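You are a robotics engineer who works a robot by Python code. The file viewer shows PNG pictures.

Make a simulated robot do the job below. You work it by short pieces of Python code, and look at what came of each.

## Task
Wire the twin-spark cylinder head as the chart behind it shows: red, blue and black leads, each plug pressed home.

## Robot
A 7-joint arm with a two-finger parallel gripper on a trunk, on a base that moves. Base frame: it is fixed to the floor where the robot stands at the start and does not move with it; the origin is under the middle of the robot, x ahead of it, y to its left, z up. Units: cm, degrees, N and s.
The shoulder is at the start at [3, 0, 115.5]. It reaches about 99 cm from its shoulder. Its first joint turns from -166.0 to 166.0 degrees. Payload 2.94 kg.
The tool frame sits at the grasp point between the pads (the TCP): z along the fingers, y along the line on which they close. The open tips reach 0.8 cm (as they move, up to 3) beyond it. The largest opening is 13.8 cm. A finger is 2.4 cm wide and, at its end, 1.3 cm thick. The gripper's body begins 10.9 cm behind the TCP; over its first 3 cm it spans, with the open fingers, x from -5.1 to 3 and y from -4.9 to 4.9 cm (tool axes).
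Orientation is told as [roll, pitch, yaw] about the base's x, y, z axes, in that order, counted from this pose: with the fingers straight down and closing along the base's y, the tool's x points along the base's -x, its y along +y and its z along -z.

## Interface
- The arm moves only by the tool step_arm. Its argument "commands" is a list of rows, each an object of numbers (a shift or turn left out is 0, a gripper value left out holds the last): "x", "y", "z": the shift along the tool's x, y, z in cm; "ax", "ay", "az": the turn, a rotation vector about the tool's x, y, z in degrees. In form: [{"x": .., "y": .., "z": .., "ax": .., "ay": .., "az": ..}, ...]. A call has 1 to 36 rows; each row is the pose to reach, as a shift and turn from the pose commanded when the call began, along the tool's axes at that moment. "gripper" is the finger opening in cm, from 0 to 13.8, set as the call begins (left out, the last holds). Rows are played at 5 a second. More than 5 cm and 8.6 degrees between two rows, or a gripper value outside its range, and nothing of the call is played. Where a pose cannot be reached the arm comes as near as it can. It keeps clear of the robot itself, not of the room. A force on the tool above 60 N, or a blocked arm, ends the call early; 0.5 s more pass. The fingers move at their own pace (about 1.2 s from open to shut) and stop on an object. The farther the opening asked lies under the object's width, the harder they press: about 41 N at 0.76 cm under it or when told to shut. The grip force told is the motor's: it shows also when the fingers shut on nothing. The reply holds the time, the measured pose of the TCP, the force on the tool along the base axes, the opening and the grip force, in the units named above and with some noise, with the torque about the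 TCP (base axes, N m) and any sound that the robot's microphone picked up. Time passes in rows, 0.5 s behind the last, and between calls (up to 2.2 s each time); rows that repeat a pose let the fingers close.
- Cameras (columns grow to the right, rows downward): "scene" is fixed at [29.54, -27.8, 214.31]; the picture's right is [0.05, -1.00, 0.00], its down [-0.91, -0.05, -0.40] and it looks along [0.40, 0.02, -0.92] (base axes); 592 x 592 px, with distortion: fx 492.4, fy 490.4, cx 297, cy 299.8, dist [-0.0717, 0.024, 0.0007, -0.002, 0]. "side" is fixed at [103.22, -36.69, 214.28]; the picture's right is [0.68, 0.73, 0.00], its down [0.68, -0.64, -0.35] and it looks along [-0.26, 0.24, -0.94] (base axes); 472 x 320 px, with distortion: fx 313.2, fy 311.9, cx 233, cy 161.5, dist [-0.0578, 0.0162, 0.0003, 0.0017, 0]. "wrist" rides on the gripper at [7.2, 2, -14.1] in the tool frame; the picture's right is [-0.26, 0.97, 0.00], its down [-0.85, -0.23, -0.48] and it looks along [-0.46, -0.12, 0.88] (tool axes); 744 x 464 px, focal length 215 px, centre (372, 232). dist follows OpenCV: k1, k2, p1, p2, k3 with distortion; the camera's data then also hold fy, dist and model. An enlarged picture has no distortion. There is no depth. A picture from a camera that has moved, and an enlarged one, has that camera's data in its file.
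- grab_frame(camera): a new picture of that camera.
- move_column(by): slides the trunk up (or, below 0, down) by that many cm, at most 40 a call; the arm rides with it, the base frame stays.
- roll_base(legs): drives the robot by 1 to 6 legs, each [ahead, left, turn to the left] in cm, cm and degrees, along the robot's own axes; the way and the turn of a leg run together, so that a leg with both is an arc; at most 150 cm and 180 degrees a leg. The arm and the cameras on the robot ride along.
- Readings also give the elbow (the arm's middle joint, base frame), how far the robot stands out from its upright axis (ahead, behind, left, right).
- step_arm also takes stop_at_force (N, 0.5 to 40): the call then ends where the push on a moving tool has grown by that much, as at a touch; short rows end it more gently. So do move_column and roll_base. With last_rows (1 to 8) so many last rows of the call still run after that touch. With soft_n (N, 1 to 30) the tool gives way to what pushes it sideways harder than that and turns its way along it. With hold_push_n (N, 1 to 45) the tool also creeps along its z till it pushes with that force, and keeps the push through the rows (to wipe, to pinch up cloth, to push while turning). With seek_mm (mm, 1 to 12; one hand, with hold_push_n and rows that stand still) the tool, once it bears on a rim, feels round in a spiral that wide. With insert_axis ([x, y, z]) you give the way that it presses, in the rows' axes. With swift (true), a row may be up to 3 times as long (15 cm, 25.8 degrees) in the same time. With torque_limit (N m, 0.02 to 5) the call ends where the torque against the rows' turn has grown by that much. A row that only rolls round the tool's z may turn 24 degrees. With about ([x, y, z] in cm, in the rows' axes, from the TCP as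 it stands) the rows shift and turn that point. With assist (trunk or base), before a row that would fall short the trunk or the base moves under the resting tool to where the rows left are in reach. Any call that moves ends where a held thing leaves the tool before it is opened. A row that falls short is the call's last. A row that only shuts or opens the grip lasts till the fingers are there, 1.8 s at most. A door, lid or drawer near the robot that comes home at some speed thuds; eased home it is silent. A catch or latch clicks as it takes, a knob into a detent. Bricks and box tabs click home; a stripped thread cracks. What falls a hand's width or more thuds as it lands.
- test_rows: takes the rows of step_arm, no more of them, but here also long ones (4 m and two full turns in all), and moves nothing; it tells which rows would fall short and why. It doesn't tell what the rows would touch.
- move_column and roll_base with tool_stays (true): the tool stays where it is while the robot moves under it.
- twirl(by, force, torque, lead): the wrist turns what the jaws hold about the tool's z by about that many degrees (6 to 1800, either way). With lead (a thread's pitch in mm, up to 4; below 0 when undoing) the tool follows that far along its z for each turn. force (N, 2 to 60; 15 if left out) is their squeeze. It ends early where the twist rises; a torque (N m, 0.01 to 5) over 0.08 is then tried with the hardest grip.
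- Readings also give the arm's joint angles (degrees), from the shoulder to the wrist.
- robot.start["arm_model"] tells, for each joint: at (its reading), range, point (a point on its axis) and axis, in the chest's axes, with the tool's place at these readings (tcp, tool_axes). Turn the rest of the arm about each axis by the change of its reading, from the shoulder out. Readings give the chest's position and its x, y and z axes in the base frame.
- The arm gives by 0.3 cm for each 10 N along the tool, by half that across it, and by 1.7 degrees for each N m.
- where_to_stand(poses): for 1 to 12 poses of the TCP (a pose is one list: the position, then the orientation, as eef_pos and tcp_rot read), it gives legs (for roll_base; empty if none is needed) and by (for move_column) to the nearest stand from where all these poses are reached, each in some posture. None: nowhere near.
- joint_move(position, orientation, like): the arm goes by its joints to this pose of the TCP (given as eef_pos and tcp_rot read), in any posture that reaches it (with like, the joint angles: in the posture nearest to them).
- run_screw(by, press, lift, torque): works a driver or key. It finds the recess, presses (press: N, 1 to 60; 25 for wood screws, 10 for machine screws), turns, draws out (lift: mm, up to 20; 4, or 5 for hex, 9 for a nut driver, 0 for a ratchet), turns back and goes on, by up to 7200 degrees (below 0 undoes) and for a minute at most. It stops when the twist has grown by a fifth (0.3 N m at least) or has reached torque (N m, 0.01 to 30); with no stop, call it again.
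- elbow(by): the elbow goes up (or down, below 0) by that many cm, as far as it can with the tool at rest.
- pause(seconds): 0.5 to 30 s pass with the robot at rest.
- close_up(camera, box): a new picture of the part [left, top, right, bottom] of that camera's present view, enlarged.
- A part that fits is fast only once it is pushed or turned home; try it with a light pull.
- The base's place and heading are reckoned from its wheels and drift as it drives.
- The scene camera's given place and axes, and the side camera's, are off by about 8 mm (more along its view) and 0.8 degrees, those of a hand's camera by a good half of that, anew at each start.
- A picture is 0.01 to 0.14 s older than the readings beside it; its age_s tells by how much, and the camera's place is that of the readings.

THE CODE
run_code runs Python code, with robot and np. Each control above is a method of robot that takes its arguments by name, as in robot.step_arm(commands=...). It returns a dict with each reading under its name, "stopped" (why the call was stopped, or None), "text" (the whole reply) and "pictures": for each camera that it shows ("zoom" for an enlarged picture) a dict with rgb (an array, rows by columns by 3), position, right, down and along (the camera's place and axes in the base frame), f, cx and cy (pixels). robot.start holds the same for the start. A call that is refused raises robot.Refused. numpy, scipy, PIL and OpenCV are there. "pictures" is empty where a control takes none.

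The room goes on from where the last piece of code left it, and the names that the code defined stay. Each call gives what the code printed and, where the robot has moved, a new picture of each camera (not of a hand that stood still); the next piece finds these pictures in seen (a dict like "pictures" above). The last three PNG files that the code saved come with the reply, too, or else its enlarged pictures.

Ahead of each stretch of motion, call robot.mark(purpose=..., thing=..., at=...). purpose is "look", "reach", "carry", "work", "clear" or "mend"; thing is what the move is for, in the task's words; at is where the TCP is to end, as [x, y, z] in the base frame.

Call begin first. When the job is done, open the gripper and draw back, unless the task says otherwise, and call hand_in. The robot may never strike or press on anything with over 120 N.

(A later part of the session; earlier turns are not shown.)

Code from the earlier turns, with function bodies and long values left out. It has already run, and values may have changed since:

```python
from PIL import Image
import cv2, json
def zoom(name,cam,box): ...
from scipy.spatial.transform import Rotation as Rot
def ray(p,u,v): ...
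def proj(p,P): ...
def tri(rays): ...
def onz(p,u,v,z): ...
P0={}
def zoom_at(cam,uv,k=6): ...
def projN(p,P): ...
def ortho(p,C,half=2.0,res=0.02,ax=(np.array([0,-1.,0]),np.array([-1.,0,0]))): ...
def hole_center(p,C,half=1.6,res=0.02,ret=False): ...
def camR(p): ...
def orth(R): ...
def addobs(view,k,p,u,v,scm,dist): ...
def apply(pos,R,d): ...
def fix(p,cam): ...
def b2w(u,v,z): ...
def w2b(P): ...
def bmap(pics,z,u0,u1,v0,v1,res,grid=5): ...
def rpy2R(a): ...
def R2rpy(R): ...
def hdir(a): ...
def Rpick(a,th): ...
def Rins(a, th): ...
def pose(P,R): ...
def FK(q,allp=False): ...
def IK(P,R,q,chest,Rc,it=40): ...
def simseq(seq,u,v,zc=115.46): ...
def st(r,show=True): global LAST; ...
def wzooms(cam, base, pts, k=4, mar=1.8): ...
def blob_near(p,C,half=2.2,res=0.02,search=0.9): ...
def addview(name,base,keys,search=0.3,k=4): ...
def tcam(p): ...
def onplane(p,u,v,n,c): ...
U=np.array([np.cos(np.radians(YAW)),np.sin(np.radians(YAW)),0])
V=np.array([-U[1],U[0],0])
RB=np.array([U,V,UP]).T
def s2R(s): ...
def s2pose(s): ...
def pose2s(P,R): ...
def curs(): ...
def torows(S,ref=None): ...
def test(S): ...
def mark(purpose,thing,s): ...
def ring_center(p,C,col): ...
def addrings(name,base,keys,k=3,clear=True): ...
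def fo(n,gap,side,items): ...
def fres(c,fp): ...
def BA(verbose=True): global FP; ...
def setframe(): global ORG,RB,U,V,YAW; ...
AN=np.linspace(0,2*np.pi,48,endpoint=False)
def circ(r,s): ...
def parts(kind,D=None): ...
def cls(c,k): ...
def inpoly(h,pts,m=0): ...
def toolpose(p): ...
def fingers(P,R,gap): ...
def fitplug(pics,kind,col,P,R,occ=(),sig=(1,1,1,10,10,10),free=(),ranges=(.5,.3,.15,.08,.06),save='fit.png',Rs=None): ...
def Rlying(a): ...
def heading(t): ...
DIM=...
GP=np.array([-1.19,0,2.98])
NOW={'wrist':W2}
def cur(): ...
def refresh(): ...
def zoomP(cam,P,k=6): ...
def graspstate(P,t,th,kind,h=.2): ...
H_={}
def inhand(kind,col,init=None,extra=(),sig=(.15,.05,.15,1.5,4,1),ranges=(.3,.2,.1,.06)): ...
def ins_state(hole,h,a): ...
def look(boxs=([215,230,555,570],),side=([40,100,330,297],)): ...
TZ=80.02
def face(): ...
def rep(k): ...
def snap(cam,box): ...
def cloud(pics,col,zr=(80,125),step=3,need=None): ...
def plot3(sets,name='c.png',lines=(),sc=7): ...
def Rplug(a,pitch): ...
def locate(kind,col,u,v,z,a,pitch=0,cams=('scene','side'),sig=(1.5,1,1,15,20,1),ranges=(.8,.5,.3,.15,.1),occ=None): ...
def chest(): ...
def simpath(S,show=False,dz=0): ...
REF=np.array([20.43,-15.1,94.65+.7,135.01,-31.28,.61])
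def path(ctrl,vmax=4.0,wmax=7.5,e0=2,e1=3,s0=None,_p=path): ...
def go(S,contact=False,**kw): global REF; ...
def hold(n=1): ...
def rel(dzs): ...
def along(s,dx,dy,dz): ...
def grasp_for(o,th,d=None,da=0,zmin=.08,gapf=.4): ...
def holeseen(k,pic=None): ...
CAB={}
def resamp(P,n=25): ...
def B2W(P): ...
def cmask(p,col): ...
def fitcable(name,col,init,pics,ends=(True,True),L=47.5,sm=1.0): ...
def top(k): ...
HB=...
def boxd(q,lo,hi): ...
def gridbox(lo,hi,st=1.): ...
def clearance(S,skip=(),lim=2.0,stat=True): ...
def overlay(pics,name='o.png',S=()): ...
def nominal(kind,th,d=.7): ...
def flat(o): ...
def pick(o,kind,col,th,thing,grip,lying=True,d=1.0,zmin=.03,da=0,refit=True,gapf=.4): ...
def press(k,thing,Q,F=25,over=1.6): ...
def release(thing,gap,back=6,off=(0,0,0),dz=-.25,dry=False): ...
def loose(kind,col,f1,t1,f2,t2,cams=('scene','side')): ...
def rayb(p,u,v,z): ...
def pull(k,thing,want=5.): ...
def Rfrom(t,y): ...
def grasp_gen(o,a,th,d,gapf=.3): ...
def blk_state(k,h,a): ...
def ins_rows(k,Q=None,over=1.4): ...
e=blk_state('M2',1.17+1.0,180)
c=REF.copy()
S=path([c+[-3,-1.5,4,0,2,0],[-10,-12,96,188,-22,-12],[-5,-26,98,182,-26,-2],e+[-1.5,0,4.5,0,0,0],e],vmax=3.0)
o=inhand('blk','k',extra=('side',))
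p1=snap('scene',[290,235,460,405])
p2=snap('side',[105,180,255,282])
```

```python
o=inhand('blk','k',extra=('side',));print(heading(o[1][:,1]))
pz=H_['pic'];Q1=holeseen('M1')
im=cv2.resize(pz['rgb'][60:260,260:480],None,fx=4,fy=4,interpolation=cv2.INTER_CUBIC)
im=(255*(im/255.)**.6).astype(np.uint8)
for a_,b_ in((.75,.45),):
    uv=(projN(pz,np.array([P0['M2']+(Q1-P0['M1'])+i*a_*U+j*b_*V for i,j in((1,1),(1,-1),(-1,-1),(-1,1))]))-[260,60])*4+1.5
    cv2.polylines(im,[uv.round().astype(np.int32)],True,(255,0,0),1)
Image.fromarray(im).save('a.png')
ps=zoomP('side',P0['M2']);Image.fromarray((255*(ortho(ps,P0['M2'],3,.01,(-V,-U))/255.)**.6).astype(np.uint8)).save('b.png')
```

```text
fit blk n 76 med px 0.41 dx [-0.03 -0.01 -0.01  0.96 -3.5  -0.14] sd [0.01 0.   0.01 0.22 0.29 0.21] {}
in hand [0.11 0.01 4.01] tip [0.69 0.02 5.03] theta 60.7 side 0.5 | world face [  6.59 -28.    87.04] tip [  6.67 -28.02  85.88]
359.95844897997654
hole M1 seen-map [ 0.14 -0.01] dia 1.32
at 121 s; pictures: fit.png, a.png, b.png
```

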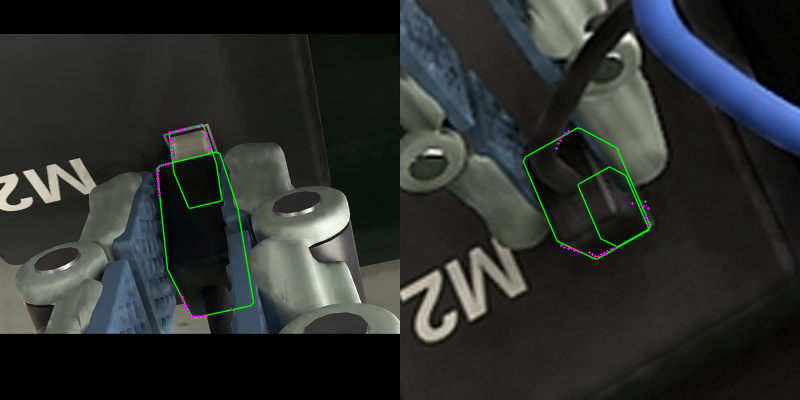

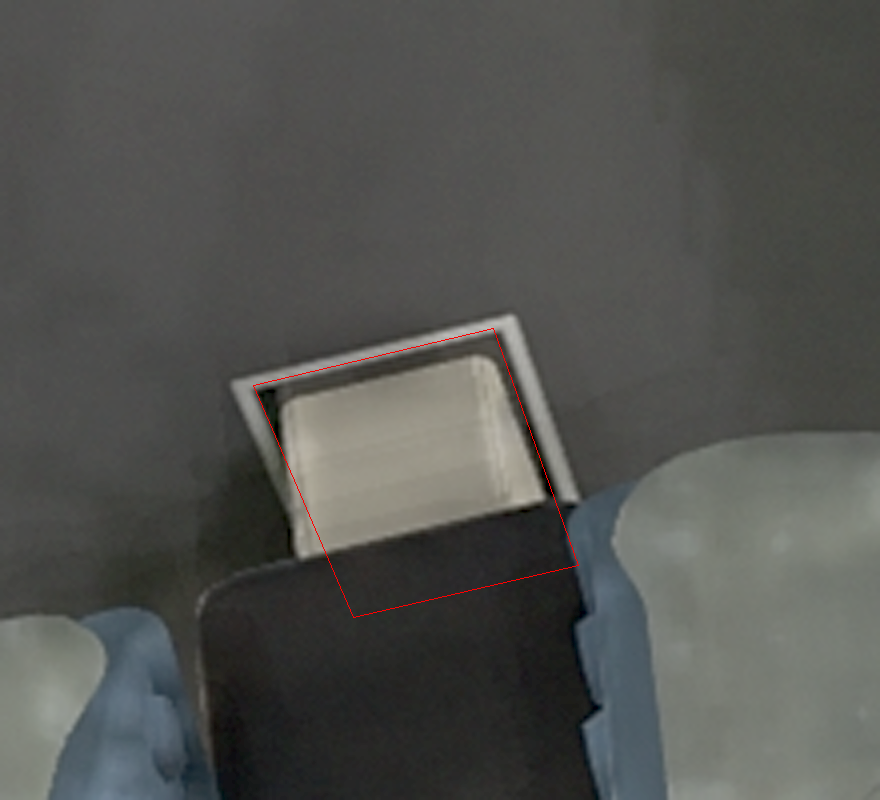

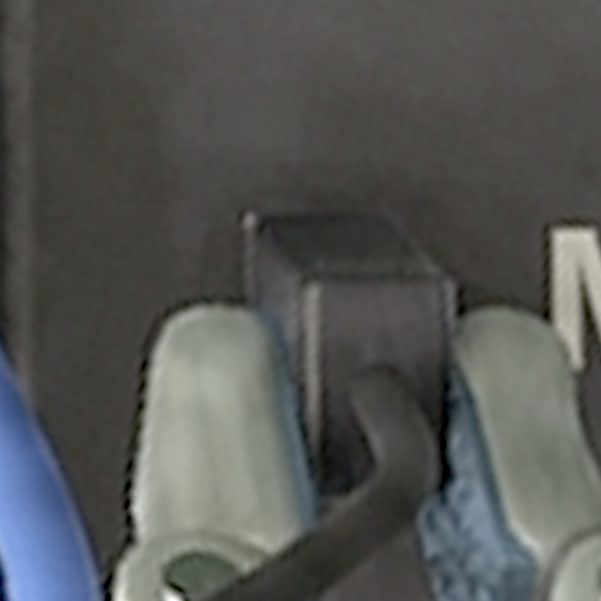

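```python
H_['p']=np.array([.14,.02,4.02]);t=np.array([np.cos(np.radians(57.7)),.024,np.sin(np.radians(57.7))]);H_['r']=Rfrom(t,H_['r'][:,1])
c=REF+[-.27,0,0,0,.5,0]
S=np.array([c+[.1,0,.3,0,0,0]]+[c+[0,0,h,0,0,0] for h in(.35,0,-.4,-.8,-1.2,-1.6,-2.0,-2.4)])
mark('mend','black lead plug into M2',c+[0,0,-1,0,0,0]);r=go(S,contact=True,stop_at_force=20);rep('M2')
p=zoomP('wrist',face())
```

```text
t 123.1 stop stopped in row 9: the force on the tool changed by as much as was asked; the commanded pose now lies on the row's line, as far along as the tool got | bench [  4.4  -27.92  89.48] rot [-1.4, -33.1, -13.0] F [-0.4, 1.6, 2.5] T [0.07, -0.06, 0.01] gap 1.53 40.9 q [56.1, 42.2, 23.2, 111.0, 60.1, 6.2, -101.2]
   > joints allow a turn about the tool's z of: [290.0, -200.0]
   > heard: snap
   > stopped in row 9: the force on the tool changed by as much as was asked; the commanded pose now lies on the row's line, as far along as the tool got
   now [  7.16 -28.    87.6  180.89 -33.07   1.38] err [ 0.32 -0.02  1.38  0.11 -0.15  0.  ]
   face rel hole [ 0.12 -0.01  0.02] force bench [-0.77  1.46  2.5 ]
at 123 s; pictures: scene, wrist, side, 338_zoom.png
```

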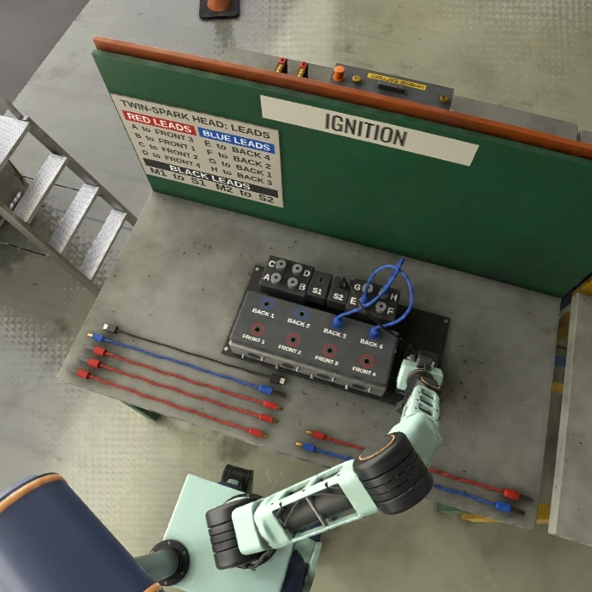

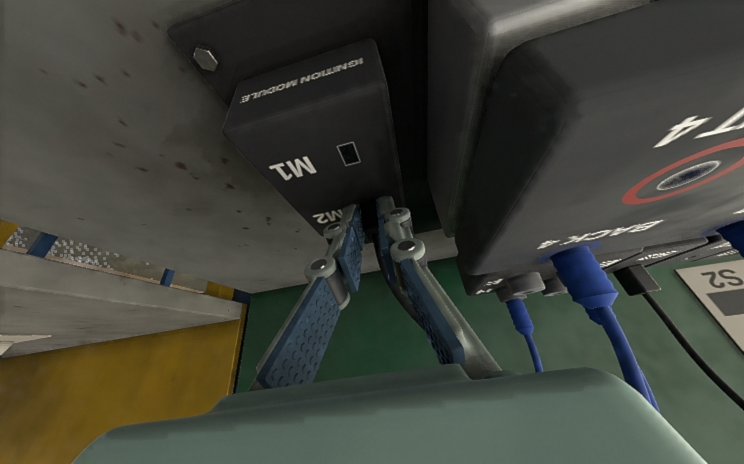

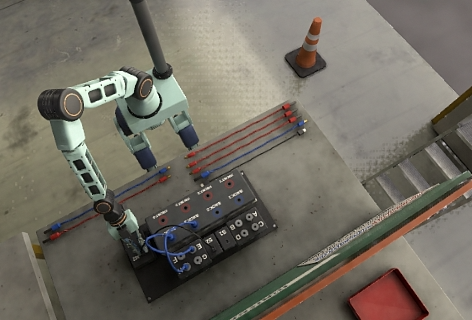

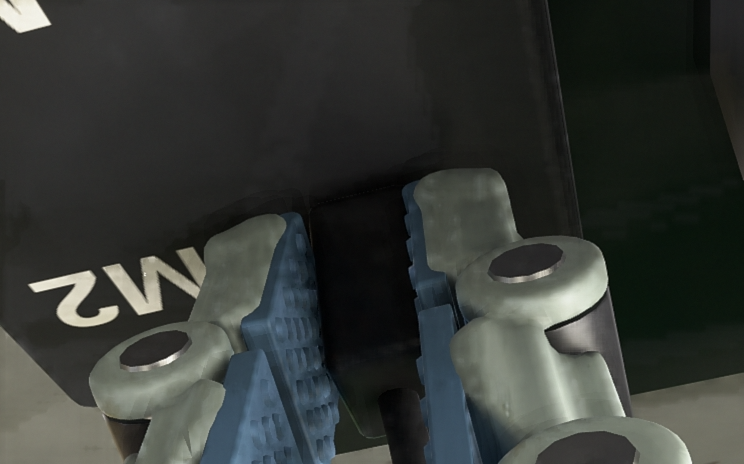

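```python
if pull('M2','black lead plug in M2',want=5):
    release('black lead plug in M2',2.6,back=8,off=(-1.5,-.5,0))
p1=snap('scene',[290,235,460,405]);p2=snap('side',[105,180,255,282]);pw=fix(NOW['wrist'],'wrist')
def cab(name,init=None,pics=None,ends=(True,True),col=None):
    X=fitcable(name,col or CAB[name][1],CAB[name][0] if init is None else init,pics or [p1,p2],ends=ends);print(name,X[::3].round(1).tolist())
cab('HB3',[top('H'),(21,-15.5,105),(20.5,-15.5,113),(16,-14,116),(11,-11,111),(8,-7,103),top('B3')])
cab('EB4',[top('E'),(16.5,-10.5,105),(17,-13,112),(14,-19,115),(10,-21,110),(8,-18,102),top('B4')])
cab('K2',[top('S2'),(18,-4,101),(12,-8,106),(7,-15,105),(6,-23,99),top('M2')])
overlay([p1,p2])
```

```text
t 123.9 stop None | bench [  4.44 -27.9   89.5 ] rot [-1.4, -32.4, -13.4] F [2.8, 0.1, -5.5] T [-0.01, -0.06, 0.05] gap 1.53 40.2 q [54.3, 41.5, 21.3, 111.0, 60.0, 6.8, -99.8]
   > mean force: [3.65, -0.12, -5.33]
   > joints allow a turn about the tool's z of: [290.0, -200.0]
   now [  7.12 -28.11  87.58 180.46 -32.51   1.5 ] err [-0.04 -0.11 -0.43 -0.43  0.56  0.12]
   face rel hole [ 0.06 -0.11  0.01] force bench [ 2.7   0.76 -5.5 ]
   HOLDS -0.01
  clearance: {}
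t 125.8 stop None | bench [ -1.46 -28.38  96.21] rot [-1.4, -32.4, -13.4] F [-0.8, 0.6, 0.2] T [0.01, -0.02, 0.0] gap 2.6 0.0 q [57.3, 27.5, 17.3, 119.7, 56.6, 15.6, -96.3]
   > joints allow a turn about the tool's z of: [280.0, -190.0]
   now [  0.99 -28.45  94.27 180.42 -32.59   1.49] err [-0.3  -0.08 -0.2  -0.47  0.48  0.11]
HB3 [[20.2, -14.9, 97.1], [21.3, -15.3, 102.9], [21.9, -16.1, 108.7], [19.2, -16.2, 113.9], [13.8, -14.7, 115.3], [9.7, -13.0, 111.6], [8.2, -10.3, 106.5], [7.7, -7.0, 101.7], [7.8, -5.0, 96.1]]
EB4 [[15.8, -10.1, 97.1], [16.3, -9.9, 103.0], [17.7, -11.2, 108.6], [17.3, -14.3, 113.6], [13.8, -18.4, 115.5], [9.6, -20.6, 112.2], [7.2, -19.2, 107.0], [7.1, -16.5, 101.8], [7.8, -15.0, 96.1]]
K2 [[19.5, -3.0, 94.8], [18.2, -3.9, 100.5], [14.6, -5.6, 104.9], [9.8, -8.4, 106.8], [6.4, -13.1, 106.0], [5.5, -18.1, 102.8], [5.5, -22.5, 98.8], [6.2, -26.5, 94.5], [6.5, -28.0, 88.8]]
at 126 s; pictures: scene, wrist, side, o.png
```

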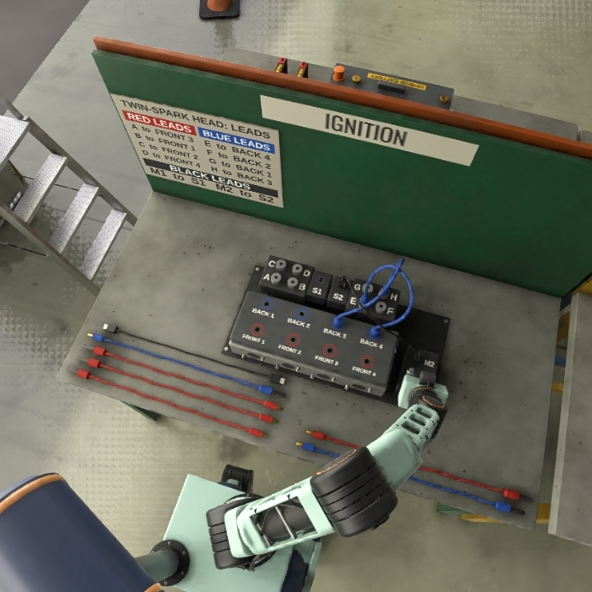

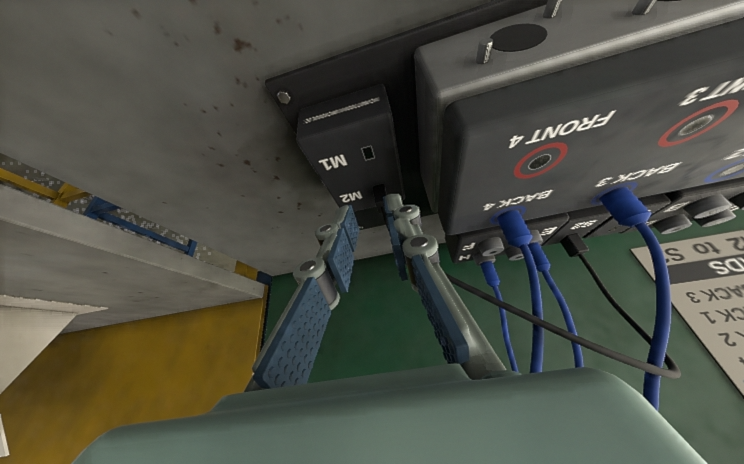

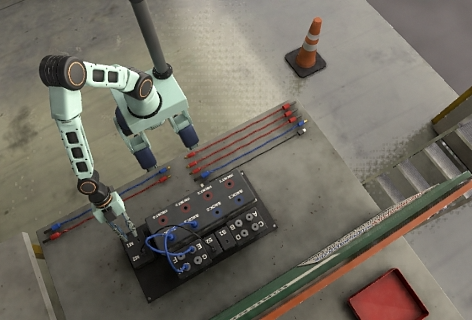

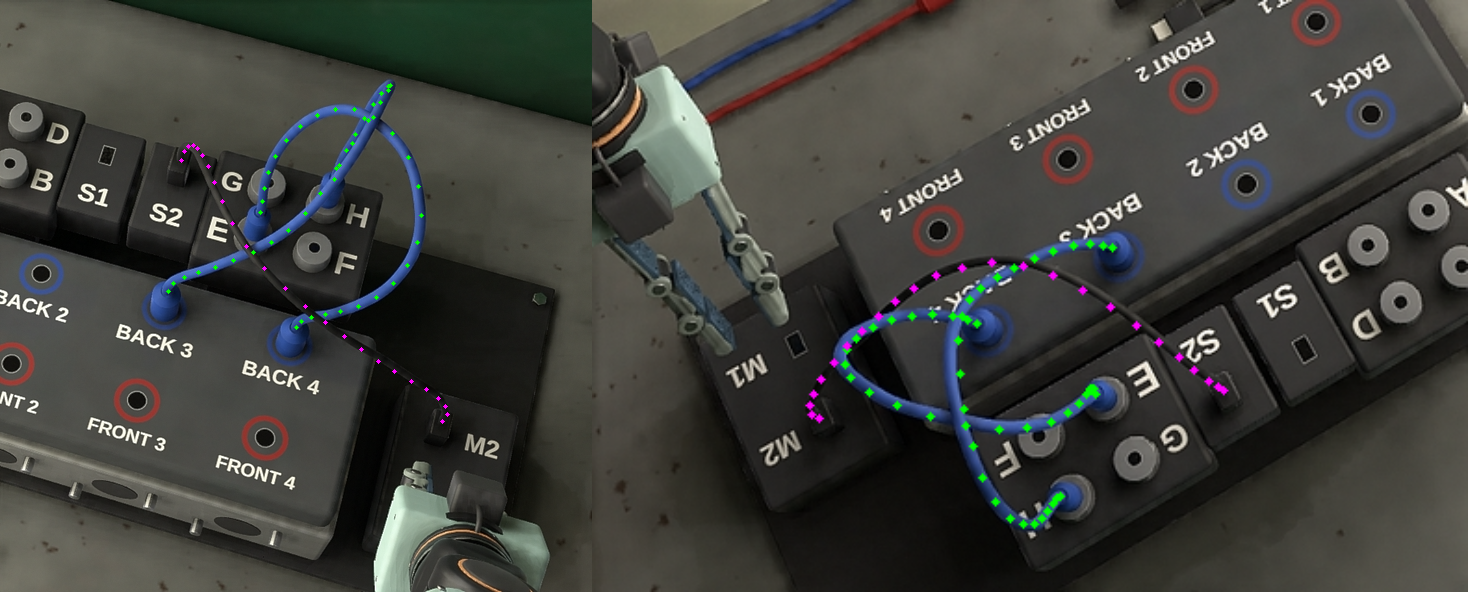

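```python
def path(ctrl,vmax=4.0,wmax=7.5,e0=2,e1=3,s0=None,_p=path.__defaults__[-1]): return _p(ctrl,vmax,wmax,e0,e1,REF if s0 is None else s0)
def settle(S): return np.vstack([S,S[-1:]])
ok=locate('blk','k',-8.6,59.4,80.72,90,0,sig=(.1,1,1,10,2,3),ranges=(.6,.4,.2,.1))
g=grasp_for(flat(ok),55,zmin=.03,gapf=.3);hv=g+[0,0,4.5,0,0,0];print(g)
S=path([[-7,-27,104,176,-12,0],[-13,5,108,140,20,0],[-9,50,101,94,50,0],hv+[0,0,5,0,0,0],hv],e0=1,vmax=4.6);print(len(S));clearance(S);clearance([g]);simpath(S)
nominal('blk',55,.55);e=ins_state('S1',1.17+1.0,90)
S2=path([g+[0,-2,11,0,-5,0],[-9,38,108,90,32,0],[0,20,115,90,0,0],[15,9,109,90,-28,0],e+[0,1.5,4,0,0,0],e],s0=g);print(len(S2));clearance(S2);simpath(np.vstack([S,S2]))
print(np.c_[S2[::3,:5],np.linalg.norm(S2[::3,:3]-[-8.6,5,80.5],axis=1)])
```

```text
fit blk n 280 med px 0.44 dx [ 0.14 -0.01  0.4  -0.08  0.99  0.04] sd [0.02 0.   0.01 0.19 0.59 0.7 ] {}
face [-8.61 59.8  80.86] heading 89.9 pitch -1.0 tip [-8.61 60.97 80.88]
grasp depth 0.81
[-8.61 58.13 80.05 89.92 55.    0.  ]
25
  clearance: {}
  clearance: {}
  ik end [-24.  60.  23.  96. 103.  26.  23.] worst err 0.0 min margin 28 elbow [-17.  15. 131.]
25
  clearance: {'packL/tips': (1.5, 24)}
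  ik end [-24.  69. -23.  37. -12.  84. 106.] worst err 0.0 min margin 26 elbow [-14.  13. 125.]
[[ -8.61  57.86  81.31  89.92  54.4   52.87]
 [ -8.61  53.73  90.76  89.94  48.32  49.8 ]
 [ -8.25  46.11  99.61  89.96  39.25  45.33]
 [ -6.84  36.93 106.71  89.99  27.66  41.35]
 [ -3.04  27.11 111.69  90.    12.11  38.63]
 [  3.96  17.94 112.6   90.    -6.27  36.82]
 [ 12.27  10.71 108.85  90.   -22.66  35.67]
 [ 18.39   4.83 101.1   90.   -33.22  33.95]
 [ 19.5    2.45  95.96  90.   -35.    32.17]]
at 126 s; pictures: fit.png
```

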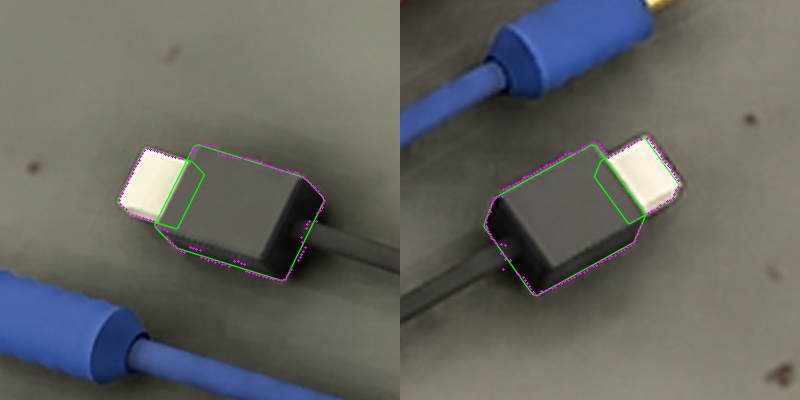

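```python
mark('reach','black lead',hv);go(settle(S),gripper=2.7)
o=pick(ok,'blk','k',55,'black lead',.9,gapf=.3)
Image.fromarray(H_['pic']['rgb']).save('a.png')
```

```text
t 131.1 stop None | bench [-8.72 56.47 87.21] rot [-0.9, 54.9, -104.5] F [-0.4, -0.6, -0.7] T [-0.01, 0.04, 0.02] gap 2.67 0.1 q [-23.2, 60.2, 24.6, 96.0, 101.5, 24.8, 24.5]
   > joints allow a turn about the tool's z of: [230.0, -210.0]
   now [-8.68 58.04 84.55 89.63 54.85  0.68] err [-0.07 -0.09  0.   -0.3  -0.15  0.68]
fit blk n 118 med px 0.50 dx [-0.04 -0.18 -0.14 -0.71  0.04 -0.4 ] sd [0.03 0.   0.01 0.09 0.29 0.31] {}
face [-8.79 59.66 80.81] heading 89.2 pitch -1.0 tip [-8.78 60.83 80.83]
grasp depth 0.76
t 132.5 stop None | bench [-8.71 56.33 82.62] rot [0.1, 55.0, -104.6] F [-0.1, -0.3, 0.7] T [-0.01, 0.06, 0.02] gap 2.67 0.2 q [-24.7, 65.8, 23.0, 94.1, 109.8, 26.5, 14.6]
   > joints allow a turn about the tool's z of: [230.0, -250.0]
   now [-8.85 58.06 80.   89.38 54.94 -0.28] err [-0.03  0.07 -0.05  0.17 -0.06 -0.28]
t 133.5 stop None | bench [-8.7  56.33 82.62] rot [0.1, 55.0, -104.6] F [0.3, 0.4, -0.9] T [-0.01, 0.02, -0.04] gap 2.18 40.6 q [-24.7, 65.8, 23.0, 94.1, 109.8, 26.5, 14.6]
   > mean force: [-0.2, 0.1, 0.46]
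   > joints allow a turn about the tool's z of: [230.0, -250.0]
   now [-8.85 58.05 80.   89.39 54.94 -0.28] err [-0.03  0.06 -0.05  0.18 -0.06 -0.28]
fit blk n 66 med px 0.28 dx [ 0.02 -0.06  0.12  0.16  1.82 -0.33] sd [0.01 0.01 0.04 0.36 0.52 0.28] {}
in hand [ 0.42 -0.03  3.96] tip [ 1.13 -0.04  4.9 ] theta 53.1 side -0.4 | world face [-8.85 59.78 80.75] tip [-8.84 60.95 80.79]
at 134 s; pictures: scene, wrist, side, fit.png, a.png
```

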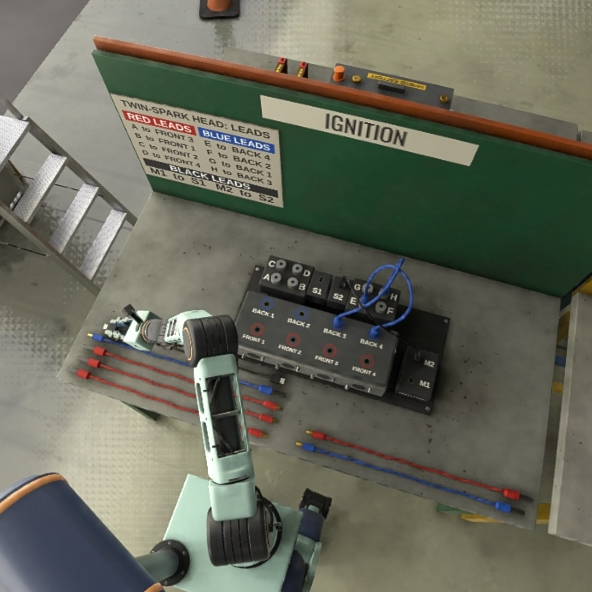

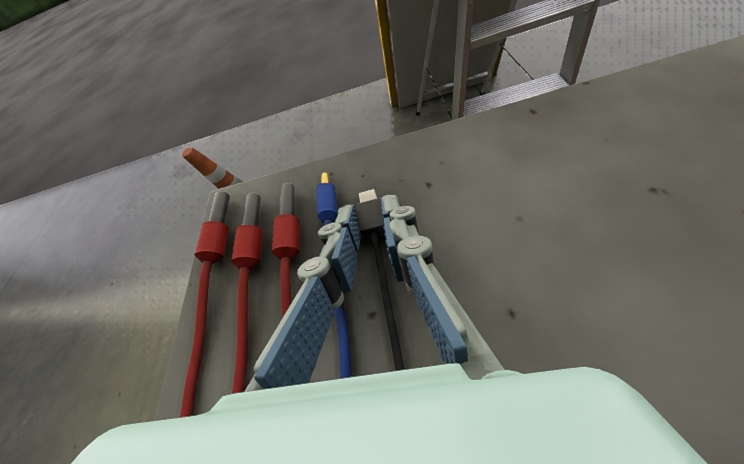

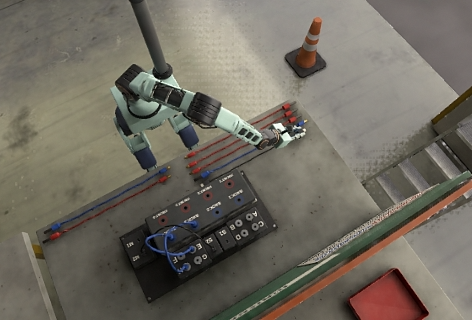

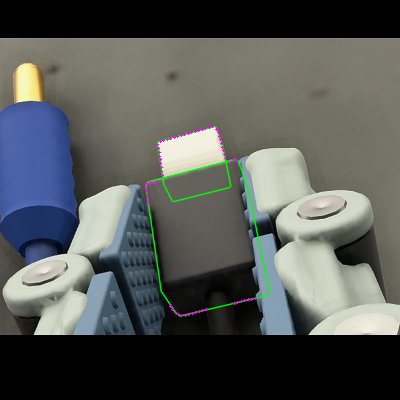

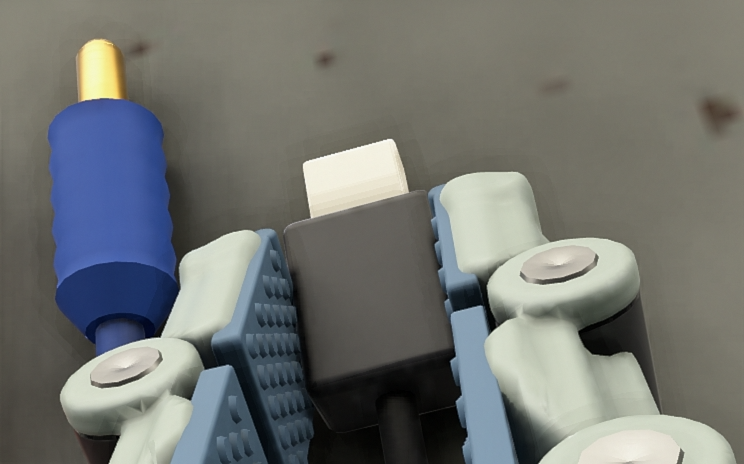

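```python
def settheta(th,side=None):
    Lp=DIM[H_['kind']]['Lp'];t=H_['r'][:,2];mid=H_['p']+t*Lp*.5;sy=t[1] if side is None else np.sin(np.radians(side))
    t=np.array([np.cos(np.radians(th)),sy,np.sin(np.radians(th))]);H_['r']=Rfrom(t,H_['r'][:,1]);H_['p']=mid-H_['r'][:,2]*Lp*.5
settheta(54.6)
e=blk_state('S1',1.17+1.0,90);c=REF.copy()
S=path([c+[0,-2,11,0,-5,0],[-10,38,108,90,32,0],[-2,20,115,90,0,0],[15,9,109,90,-28,0],e+[0,1.5,4,0,0,0],e],vmax=3.6)
mark('carry','black lead to S1',e);go(settle(S))
o=inhand('blk','k',extra=('side',));print(heading(o[1][:,1]))
Q=holeseen('S1')
Image.fromarray(H_['pic']['rgb']).save('a.png')
p1=snap('scene',[230,290,370,430]);Image.fromarray(p1['rgb']).save('b.png')
```

```text
t 139.6 stop None | bench [19.35  5.13 97.71] rot [0.9, -35.1, -104.7] F [0.1, 0.3, -0.4] T [0.0, -0.03, -0.01] gap 2.18 40.8 q [-24.1, 68.3, -21.2, 39.1, -14.4, 83.3, 107.8]
   > joints allow a turn about the tool's z of: [70.0, -290.0]
   now [ 19.47   2.46  95.85  89.25 -35.06  -0.85] err [-0.05  0.23 -0.07 -0.47  0.34 -0.39]
fit blk n 116 med px 0.43 dx [-0.03 -0.02  0.15 -1.34  2.11 -0.84] sd [0.   0.   0.01 0.27 0.18 0.25] {}
in hand [ 0.4  -0.05  4.11] tip [ 1.11 -0.05  5.03] theta 52.5 side 0.2 | world face [19.44  3.12 94.01] tip [19.46  3.17 92.84]
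1.2180140456675794
hole S1 seen-map [0.01 0.23] dia 1.33
at 140 s; pictures: scene, wrist, side, fit.png, a.png, b.png
```

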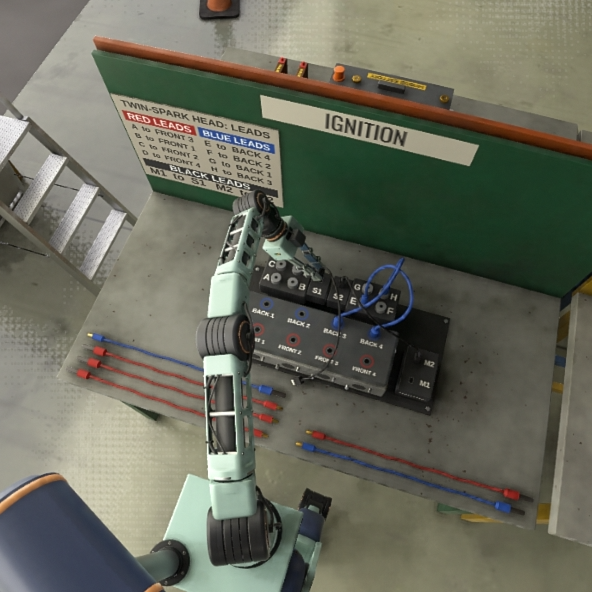

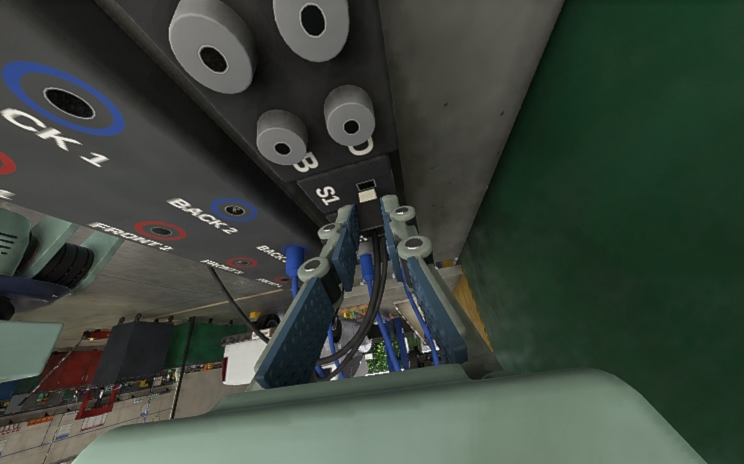

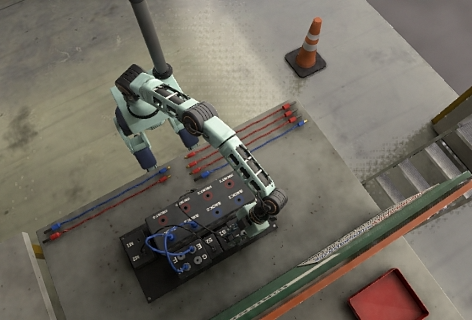

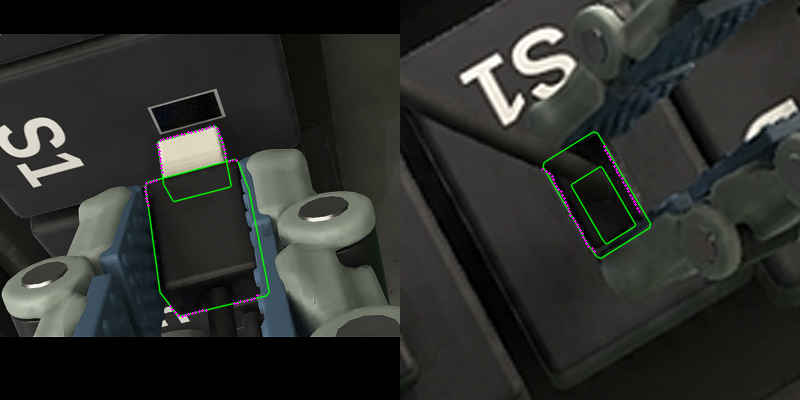

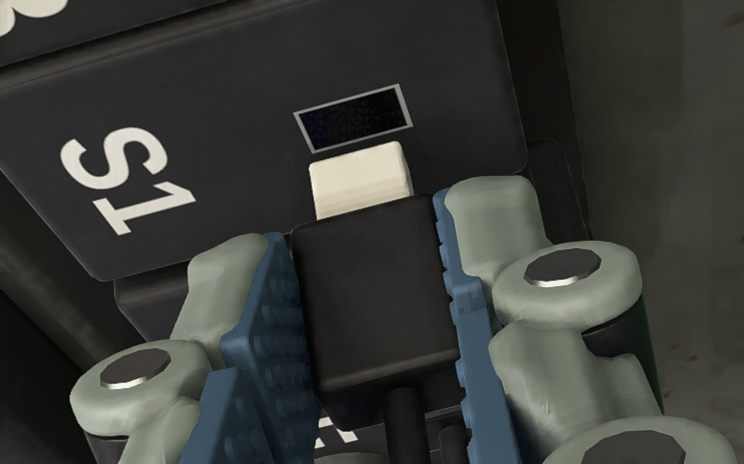

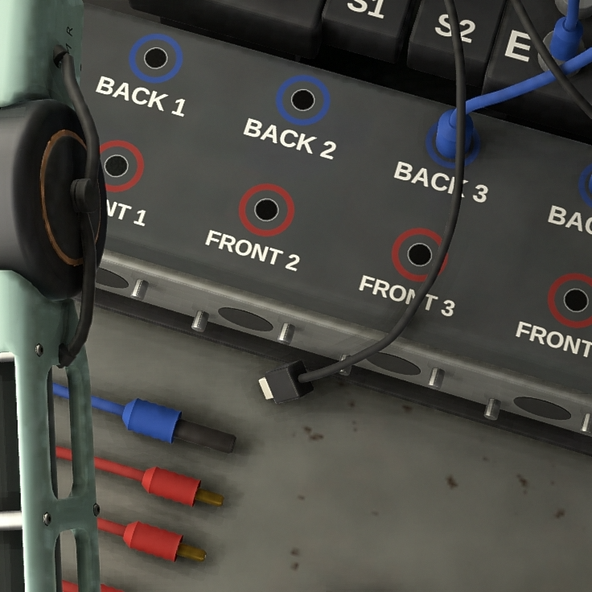

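```python
H_['p']=np.array([.41,-.04,4.03]);settheta(54.3,-.1)
tipn=w2b(face()+cur()[1]@H_['r'][:,2]*1.17);print(tipn,w2b(P0['S1']))
Q=b2w(w2b(P0['S1'])[0]+.01,tipn[1]-.05,P0['S1'][2])
if press('S1','black lead plug into S1',Q,F=22,over=1.5) and face()[2]-P0['S1'][2]<.25:
    if pull('S1','black lead plug in S1',want=5):
        release('black lead plug in S1',3.2,back=8,off=(0,.5,0))
p1=snap('scene',[240,260,410,430]);p2=snap('side',[120,160,280,268])
Image.fromarray(p1['rgb']).save('a.png');Image.fromarray(p2['rgb']).save('b.png')
ps=zoomP('scene',b2w(-8,1,82));Image.fromarray(ps['rgb']).save('c.png')
```

```text
[19.47  3.2  92.9 ] [19.5   3.   92.01]
t 142.3 stop stopped in row 9: the force on the tool changed by as much as was asked; the commanded pose now lies on the row's line, as far along as the tool got | bench [19.42  5.06 95.43] rot [0.5, -36.3, -105.3] F [-1.3, 0.9, 3.7] T [0.0, -0.04, -0.02] gap 2.18 40.6 q [-23.9, 71.9, -21.6, 36.0, -14.4, 84.2, 109.1]
   > joints allow a turn about the tool's z of: [70.0, -290.0]
   > heard: snap
   > stopped in row 9: the force on the tool changed by as much as was asked; the commanded pose now lies on the row's line, as far along as the tool got
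   now [ 19.51   2.36  93.76  88.53 -36.35  -0.56] err [-0.01 -0.09  1.46  0.09 -0.65 -0.44]
   face rel hole [ 0.01  0.05 -0.04] force bench [-1.48  0.56  3.7 ]
t 143.2 stop None | bench [19.46  5.02 95.52] rot [-0.3, -35.8, -105.2] F [-0.5, 0.5, -9.9] T [0.21, -0.07, -0.01] gap 2.18 40.8 q [-23.3, 72.4, -21.3, 34.4, -13.9, 85.5, 108.6]
   > mean force: [0.28, 0.41, -8.52]
   > joints allow a turn about the tool's z of: [70.0, -290.0]
   now [ 19.57   2.37  93.75  88.61 -35.77   0.28] err [ 0.06  0.01 -0.63  0.08  0.58  0.84]
   face rel hole [ 0.05  0.08 -0.04] force bench [-0.6   0.37 -9.9 ]
   HOLDS 0.0
  clearance: {}
t 144.9 stop None | bench [ 19.46   9.06 100.91] rot [0.1, -36.1, -105.4] F [0.4, 0.1, 0.1] T [0.0, 0.03, 0.01] gap 3.19 0.0 q [-22.8, 78.2, -21.2, 12.7, -13.7, 101.2, 106.3]
   > out of reach, approached as far as the arm can: row 6 (row 6: the arm is stretched; short by 0.7 cm and 0.0 degrees)
   > joints allow a turn about the tool's z of: [60.0, -280.0]
   now [ 19.45   6.43  99.22  88.51 -36.14  -0.12] err [-0.1  -1.17 -1.36 -0.02  0.21  0.43]
at 145 s; pictures: scene, wrist, side, a.png, b.png, c.png
```

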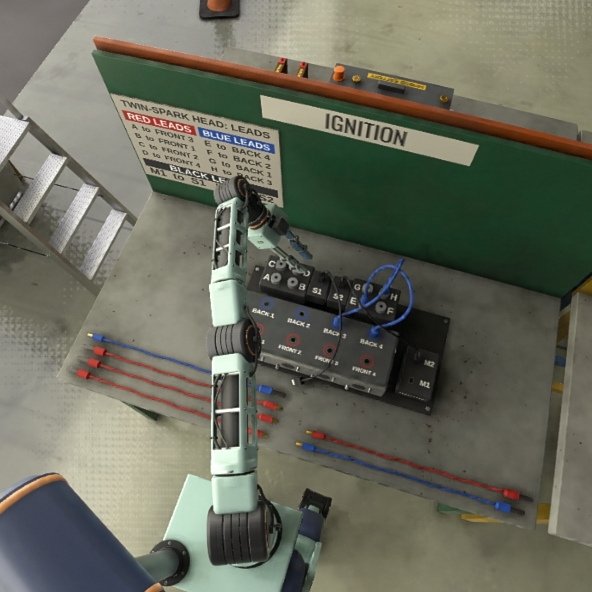

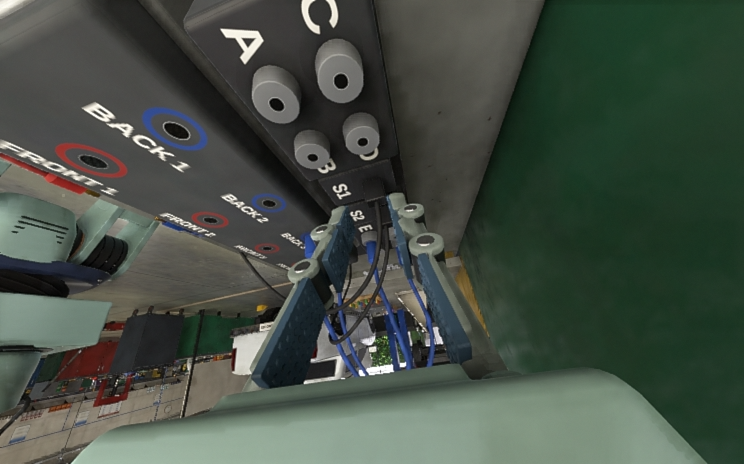

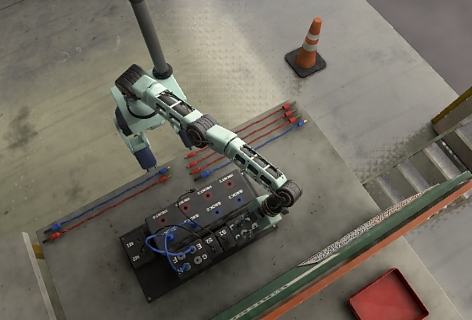

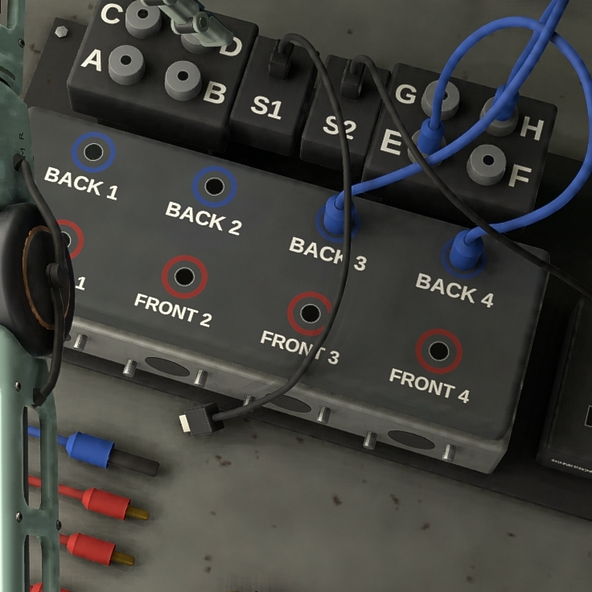

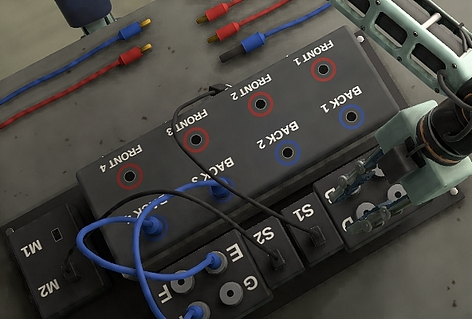

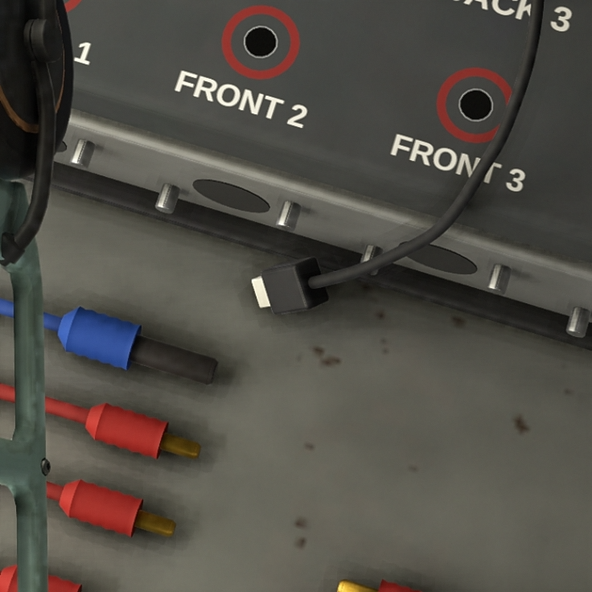

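```python
t0=RB@np.array([-.25,.6,-.75]);Pf=onz(ps,272,290,81.2);print(w2b(Pf))
ok=fitplug([ps],'blk','k',Pf,Rfrom(t0,hdir(25)),sig=(.5,.5,.3,15,15,15),ranges=(.4,.25,.15,.1))
def lowest(o): return min(w2b(p@o[1].T+o[0])[:,2].min() for p in parts(H_['kind']))
H_['kind']='blk';dz=TZ-lowest(ok);o_,d_=ps['position'],ok[0]-ps['position'];ok=(ok[0]+d_*dz/d_[2],ok[1]);
print(dz,w2b(ok[0]),RB.T@ok[1],'pitch',-np.degrees(np.arcsin(ok[1][2,2])),heading(ok[1][:,2]))
pw=fix(NOW['wrist'],'wrist')
cab('K1',[top('S1'),(18,1.5,101),(12,-2,105),(4,-5,104),(-3,-5.5,98),(-6,-3.5,90),w2b(ok[0]-2.75*ok[1][:,2])],[p1,p2,pw],ends=(True,False),col='k')
```

```text
[-7.93  2.12 81.2 ]
fit blk n 116 med px 0.35 dx [ -1.24   0.43   1.1   -8.1   -3.86 -18.7 ] sd [0.52 0.18 0.58 0.27 0.59 0.77] {}
1.7788397829673812 [-7.85  1.95 81.34] [[-0.61  0.78 -0.1 ]
 [ 0.57  0.53  0.63]
 [ 0.55  0.33 -0.77]] pitch 50.50960689998906 98.94057303753685
K1 [[19.5, 2.9, 94.8], [18.4, 1.3, 100.3], [14.4, -1.6, 103.3], [9.3, -4.6, 103.7], [3.6, -5.7, 102.7], [-1.3, -5.4, 99.5], [-3.8, -6.0, 94.2], [-6.3, -3.4, 89.6], [-8.4, -0.3, 85.1]]
at 145 s; pictures: fit.png
```

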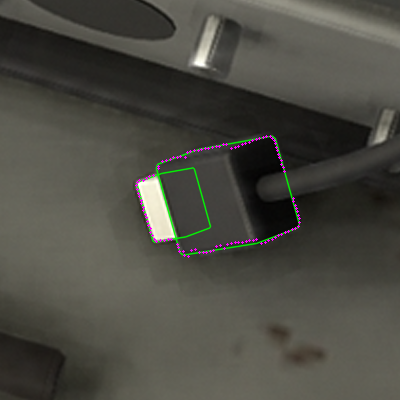

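```python
def fingerpts(g):
    L=[]
    for s in(-1,1):
        L.append(gridbox((-1.2,g/2,-.4),(1.2,g/2+1.3,2.9),.6)*[1,s,1]);L.append(gridbox((-1.2,g/2,-4.3),(1.2,g/2+1.6,-.4),.8)*[1,s,1]);L.append(gridbox((-1.2,g/2+.3,-11),(1.2,g/2+2.1,-4.3),1.)*[1,s,1])
        for y,z in((g/2+1.45,-.55),(g/2+1.55,-4.3)):
            L.append(np.array([[x,s*(y+.85*np.cos(a)),z+.85*np.sin(a)] for x in(-1.25,0,1.25) for a in AN[::4]]))
    return np.vstack(L)
BODY=np.vstack([gridbox(lo,hi,1.5) for lo,hi in HB[2:]])
SB=[((-50,-70,70),(40,70,TZ)),((-6.1,-36,79),(24,25,80.6)),((-5.,-21,79),(10.7,21,92.5)),((-2.8,-34,79),(10,-24,86))]+[((-6.25,v-.45,z-.45),(-4.9,v+.45,z+.45)) for v,z in [(v,83.15) for v in(-12,-2,8,18)]+[(v,86.45) for v in(-18,-8,2,12)]]
def sdf_min(pts,extra=()):
    q=w2b(pts);d=[boxd(q,lo,hi).min() for lo,hi in SB+list(extra)];return min(d),int(np.argmin(d))
L4B=[((-13.5,3.4,79),(-11.3,11,82.25))]
res=[]
t=ok[1][:,2];body=np.vstack(parts('blk')[:1])@ok[1].T+ok[0];cen=ok[0]-1.4*t
for typ,n0 in(('narrow',ok[1][:,0]),('flat',-ok[1][:,1])):
  for psi in range(-24,25,8):
    for chi in range(-24,25,8):
      for th in(52,60):
        n=Rot.from_rotvec(t*np.radians(psi)).apply(n0);t2=Rot.from_rotvec(n*np.radians(chi)).apply(t)
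        c_,s_=np.cos(np.radians(th)),np.sin(np.radians(th));x=c_*t2+s_*n;z=s_*t2-c_*n;R=np.array([x,np.cross(z,x),z]).T
        gap=np.ptp(body@R[:,1])+.5
        K=cen+t2*(1.4-2.4*c_-.35)-.55*n;P=K-R@GP;fp=fingerpts(gap)
        cl=min(sdf_min(np.vstack([fp,BODY])@R.T+P-R[:,2]*b,L4B) for b in(0,1,2,3,4.5))
        res.append((round(cl[0],2),cl[1],typ,psi,chi,th,round(gap,2),pose2s(P,R)))
for r_ in sorted([r for r in res if r[0]>.15],key=lambda r:np.hypot(r[3],r[4]))[:14]: print(r_)
```

```text
(np.float64(0.18), 2, 'narrow', 0, -16, 52, np.float64(3.24), array([ -7.43,   0.44,  82.4 , 114.04,   1.63, -31.86]))
(np.float64(0.25), 10, 'narrow', -16, -8, 52, np.float64(3.21), array([ -7.26,   0.54,  82.48, 130.27,  -5.1 , -34.77]))
(np.float64(0.32), 2, 'narrow', -8, -16, 52, np.float64(3.39), array([ -7.36,   0.47,  82.42, 120.29,   0.04, -36.69]))
(np.float64(0.29), 2, 'narrow', -8, -16, 60, np.float64(3.39), array([ -7.33,   0.69,  82.25, 125.09,   6.44, -36.96]))
(np.float64(0.23), 0, 'flat', 8, 16, 52, np.float64(2.82), array([ -7.25,   1.13,  82.95, 187.36, -48.76, -32.06]))
(np.float64(0.19), 0, 'flat', 8, 16, 60, np.float64(2.82), array([ -7.24,   1.25,  82.7 , 193.05, -41.82, -28.01]))
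(np.float64(0.39), 0, 'narrow', -16, -16, 52, np.float64(3.5), array([ -7.3 ,   0.51,  82.45, 126.39,  -2.07, -41.32]))
(np.float64(0.3), 0, 'narrow', -16, -16, 60, np.float64(3.5), array([ -7.28,   0.73,  82.28, 131.67,   3.94, -41.41]))
(np.float64(0.31), 10, 'narrow', -16, 16, 52, np.float64(3.5), array([ -7.16,   0.67,  82.56, 143.81, -11.18, -13.82]))
(np.float64(0.22), 0, 'flat', 16, 16, 52, np.float64(3.03), array([ -7.21,   1.09,  82.9 , 181.6 , -43.69, -31.49]))
(np.float64(0.19), 0, 'flat', 16, 16, 60, np.float64(3.03), array([ -7.2 ,   1.2 ,  82.65, 186.8 , -36.74, -28.12]))
(np.float64(0.62), 10, 'narrow', -24, 0, 52, np.float64(2.93), array([ -7.19,   0.63,  82.55, 140.03, -10.82, -32.03]))
(np.float64(0.3), 10, 'narrow', -24, 0, 60, np.float64(2.93), array([ -7.21,   0.81,  82.34, 144.27,  -4.01, -31.48]))
(np.float64(0.21), 2, 'narrow', 0, -24, 52, np.float64(3.48), array([ -7.47,   0.42,  82.37, 110.  ,   4.45, -37.95]))
at 145 s; pictures: none, as the robot has not moved
```

```python
res=[]
for typ,n0 in(('narrow',ok[1][:,0]),):
  for psi in (-9,-6,-3,0):
    for chi in (-6,-3,0,3):
      for th in(30,36,42):
        n=Rot.from_rotvec(t*np.radians(psi)).apply(n0);t2=Rot.from_rotvec(n*np.radians(chi)).apply(t)
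        c_,s_=np.cos(np.radians(th)),np.sin(np.radians(th));x=c_*t2+s_*n;z=s_*t2-c_*n;R=np.array([x,np.cross(z,x),z]).T
        gap=np.ptp(body@R[:,1])+.5
        K=cen+t2*(1.4-2.4*c_-.3)-.55*n;P=K-R@GP;fp=fingerpts(gap)
        cl=min(sdf_min(np.vstack([fp,BODY])@R.T+P-R[:,2]*b,L4B) for b in(0,1,2,3,4.5))
        res.append((round(float(cl[0]),2),cl[1],typ,psi,chi,th,round(float(gap),2),pose2s(P,R)))
for r_ in sorted(res,key=lambda r:-r[0]+.02*np.hypot(r[3],r[4]))[:14]: print(r_)
```

```text
(0.39, 10, 'narrow', -9, -6, 30, 3.03, array([ -7.28,   0.13,  82.86, 114.79, -22.59, -31.85]))
(0.36, 10, 'narrow', -9, -3, 30, 2.9, array([ -7.25,   0.16,  82.89, 117.22, -23.91, -29.39]))
(0.34, 10, 'narrow', -9, 0, 30, 2.77, array([ -7.21,   0.19,  82.91, 119.74, -25.14, -26.85]))
(0.31, 10, 'narrow', -9, 3, 30, 2.9, array([ -7.18,   0.22,  82.93, 122.34, -26.26, -24.22]))
(0.24, 10, 'narrow', -6, -6, 30, 2.98, array([ -7.31,   0.12,  82.86, 113.23, -22.09, -29.86]))
(0.28, 10, 'narrow', -9, -6, 36, 3.03, array([ -7.29,   0.23,  82.77, 118.1 , -17.46, -30.72]))
(0.24, 10, 'narrow', -9, -3, 36, 2.9, array([ -7.26,   0.25,  82.79, 120.32, -18.65, -28.26]))
(0.17, 10, 'narrow', -6, 0, 30, 2.72, array([ -7.23,   0.18,  82.9 , 118.25, -24.48, -24.87]))
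(0.16, 10, 'narrow', -6, -3, 30, 2.85, array([ -7.27,   0.15,  82.88, 115.7 , -23.34, -27.41]))
(0.16, 10, 'narrow', -6, 3, 30, 2.85, array([ -7.2 ,   0.21,  82.92, 120.88, -25.52, -22.26]))
(0.1, 10, 'narrow', -3, 3, 30, 2.8, array([ -7.22,   0.19,  82.91, 119.4 , -24.83, -20.3 ]))
(0.17, 10, 'narrow', -9, 0, 36, 2.77, array([ -7.23,   0.28,  82.8 , 122.61, -19.76, -25.75]))
(0.12, 10, 'narrow', -6, -6, 36, 2.98, array([ -7.31,   0.21,  82.76, 116.34, -16.86, -28.82]))
(0.01, 10, 'narrow', -3, 0, 30, 2.66, array([ -7.25,   0.16,  82.89, 116.75, -23.88, -22.89]))
at 145 s; pictures: none, as the robot has not moved
```

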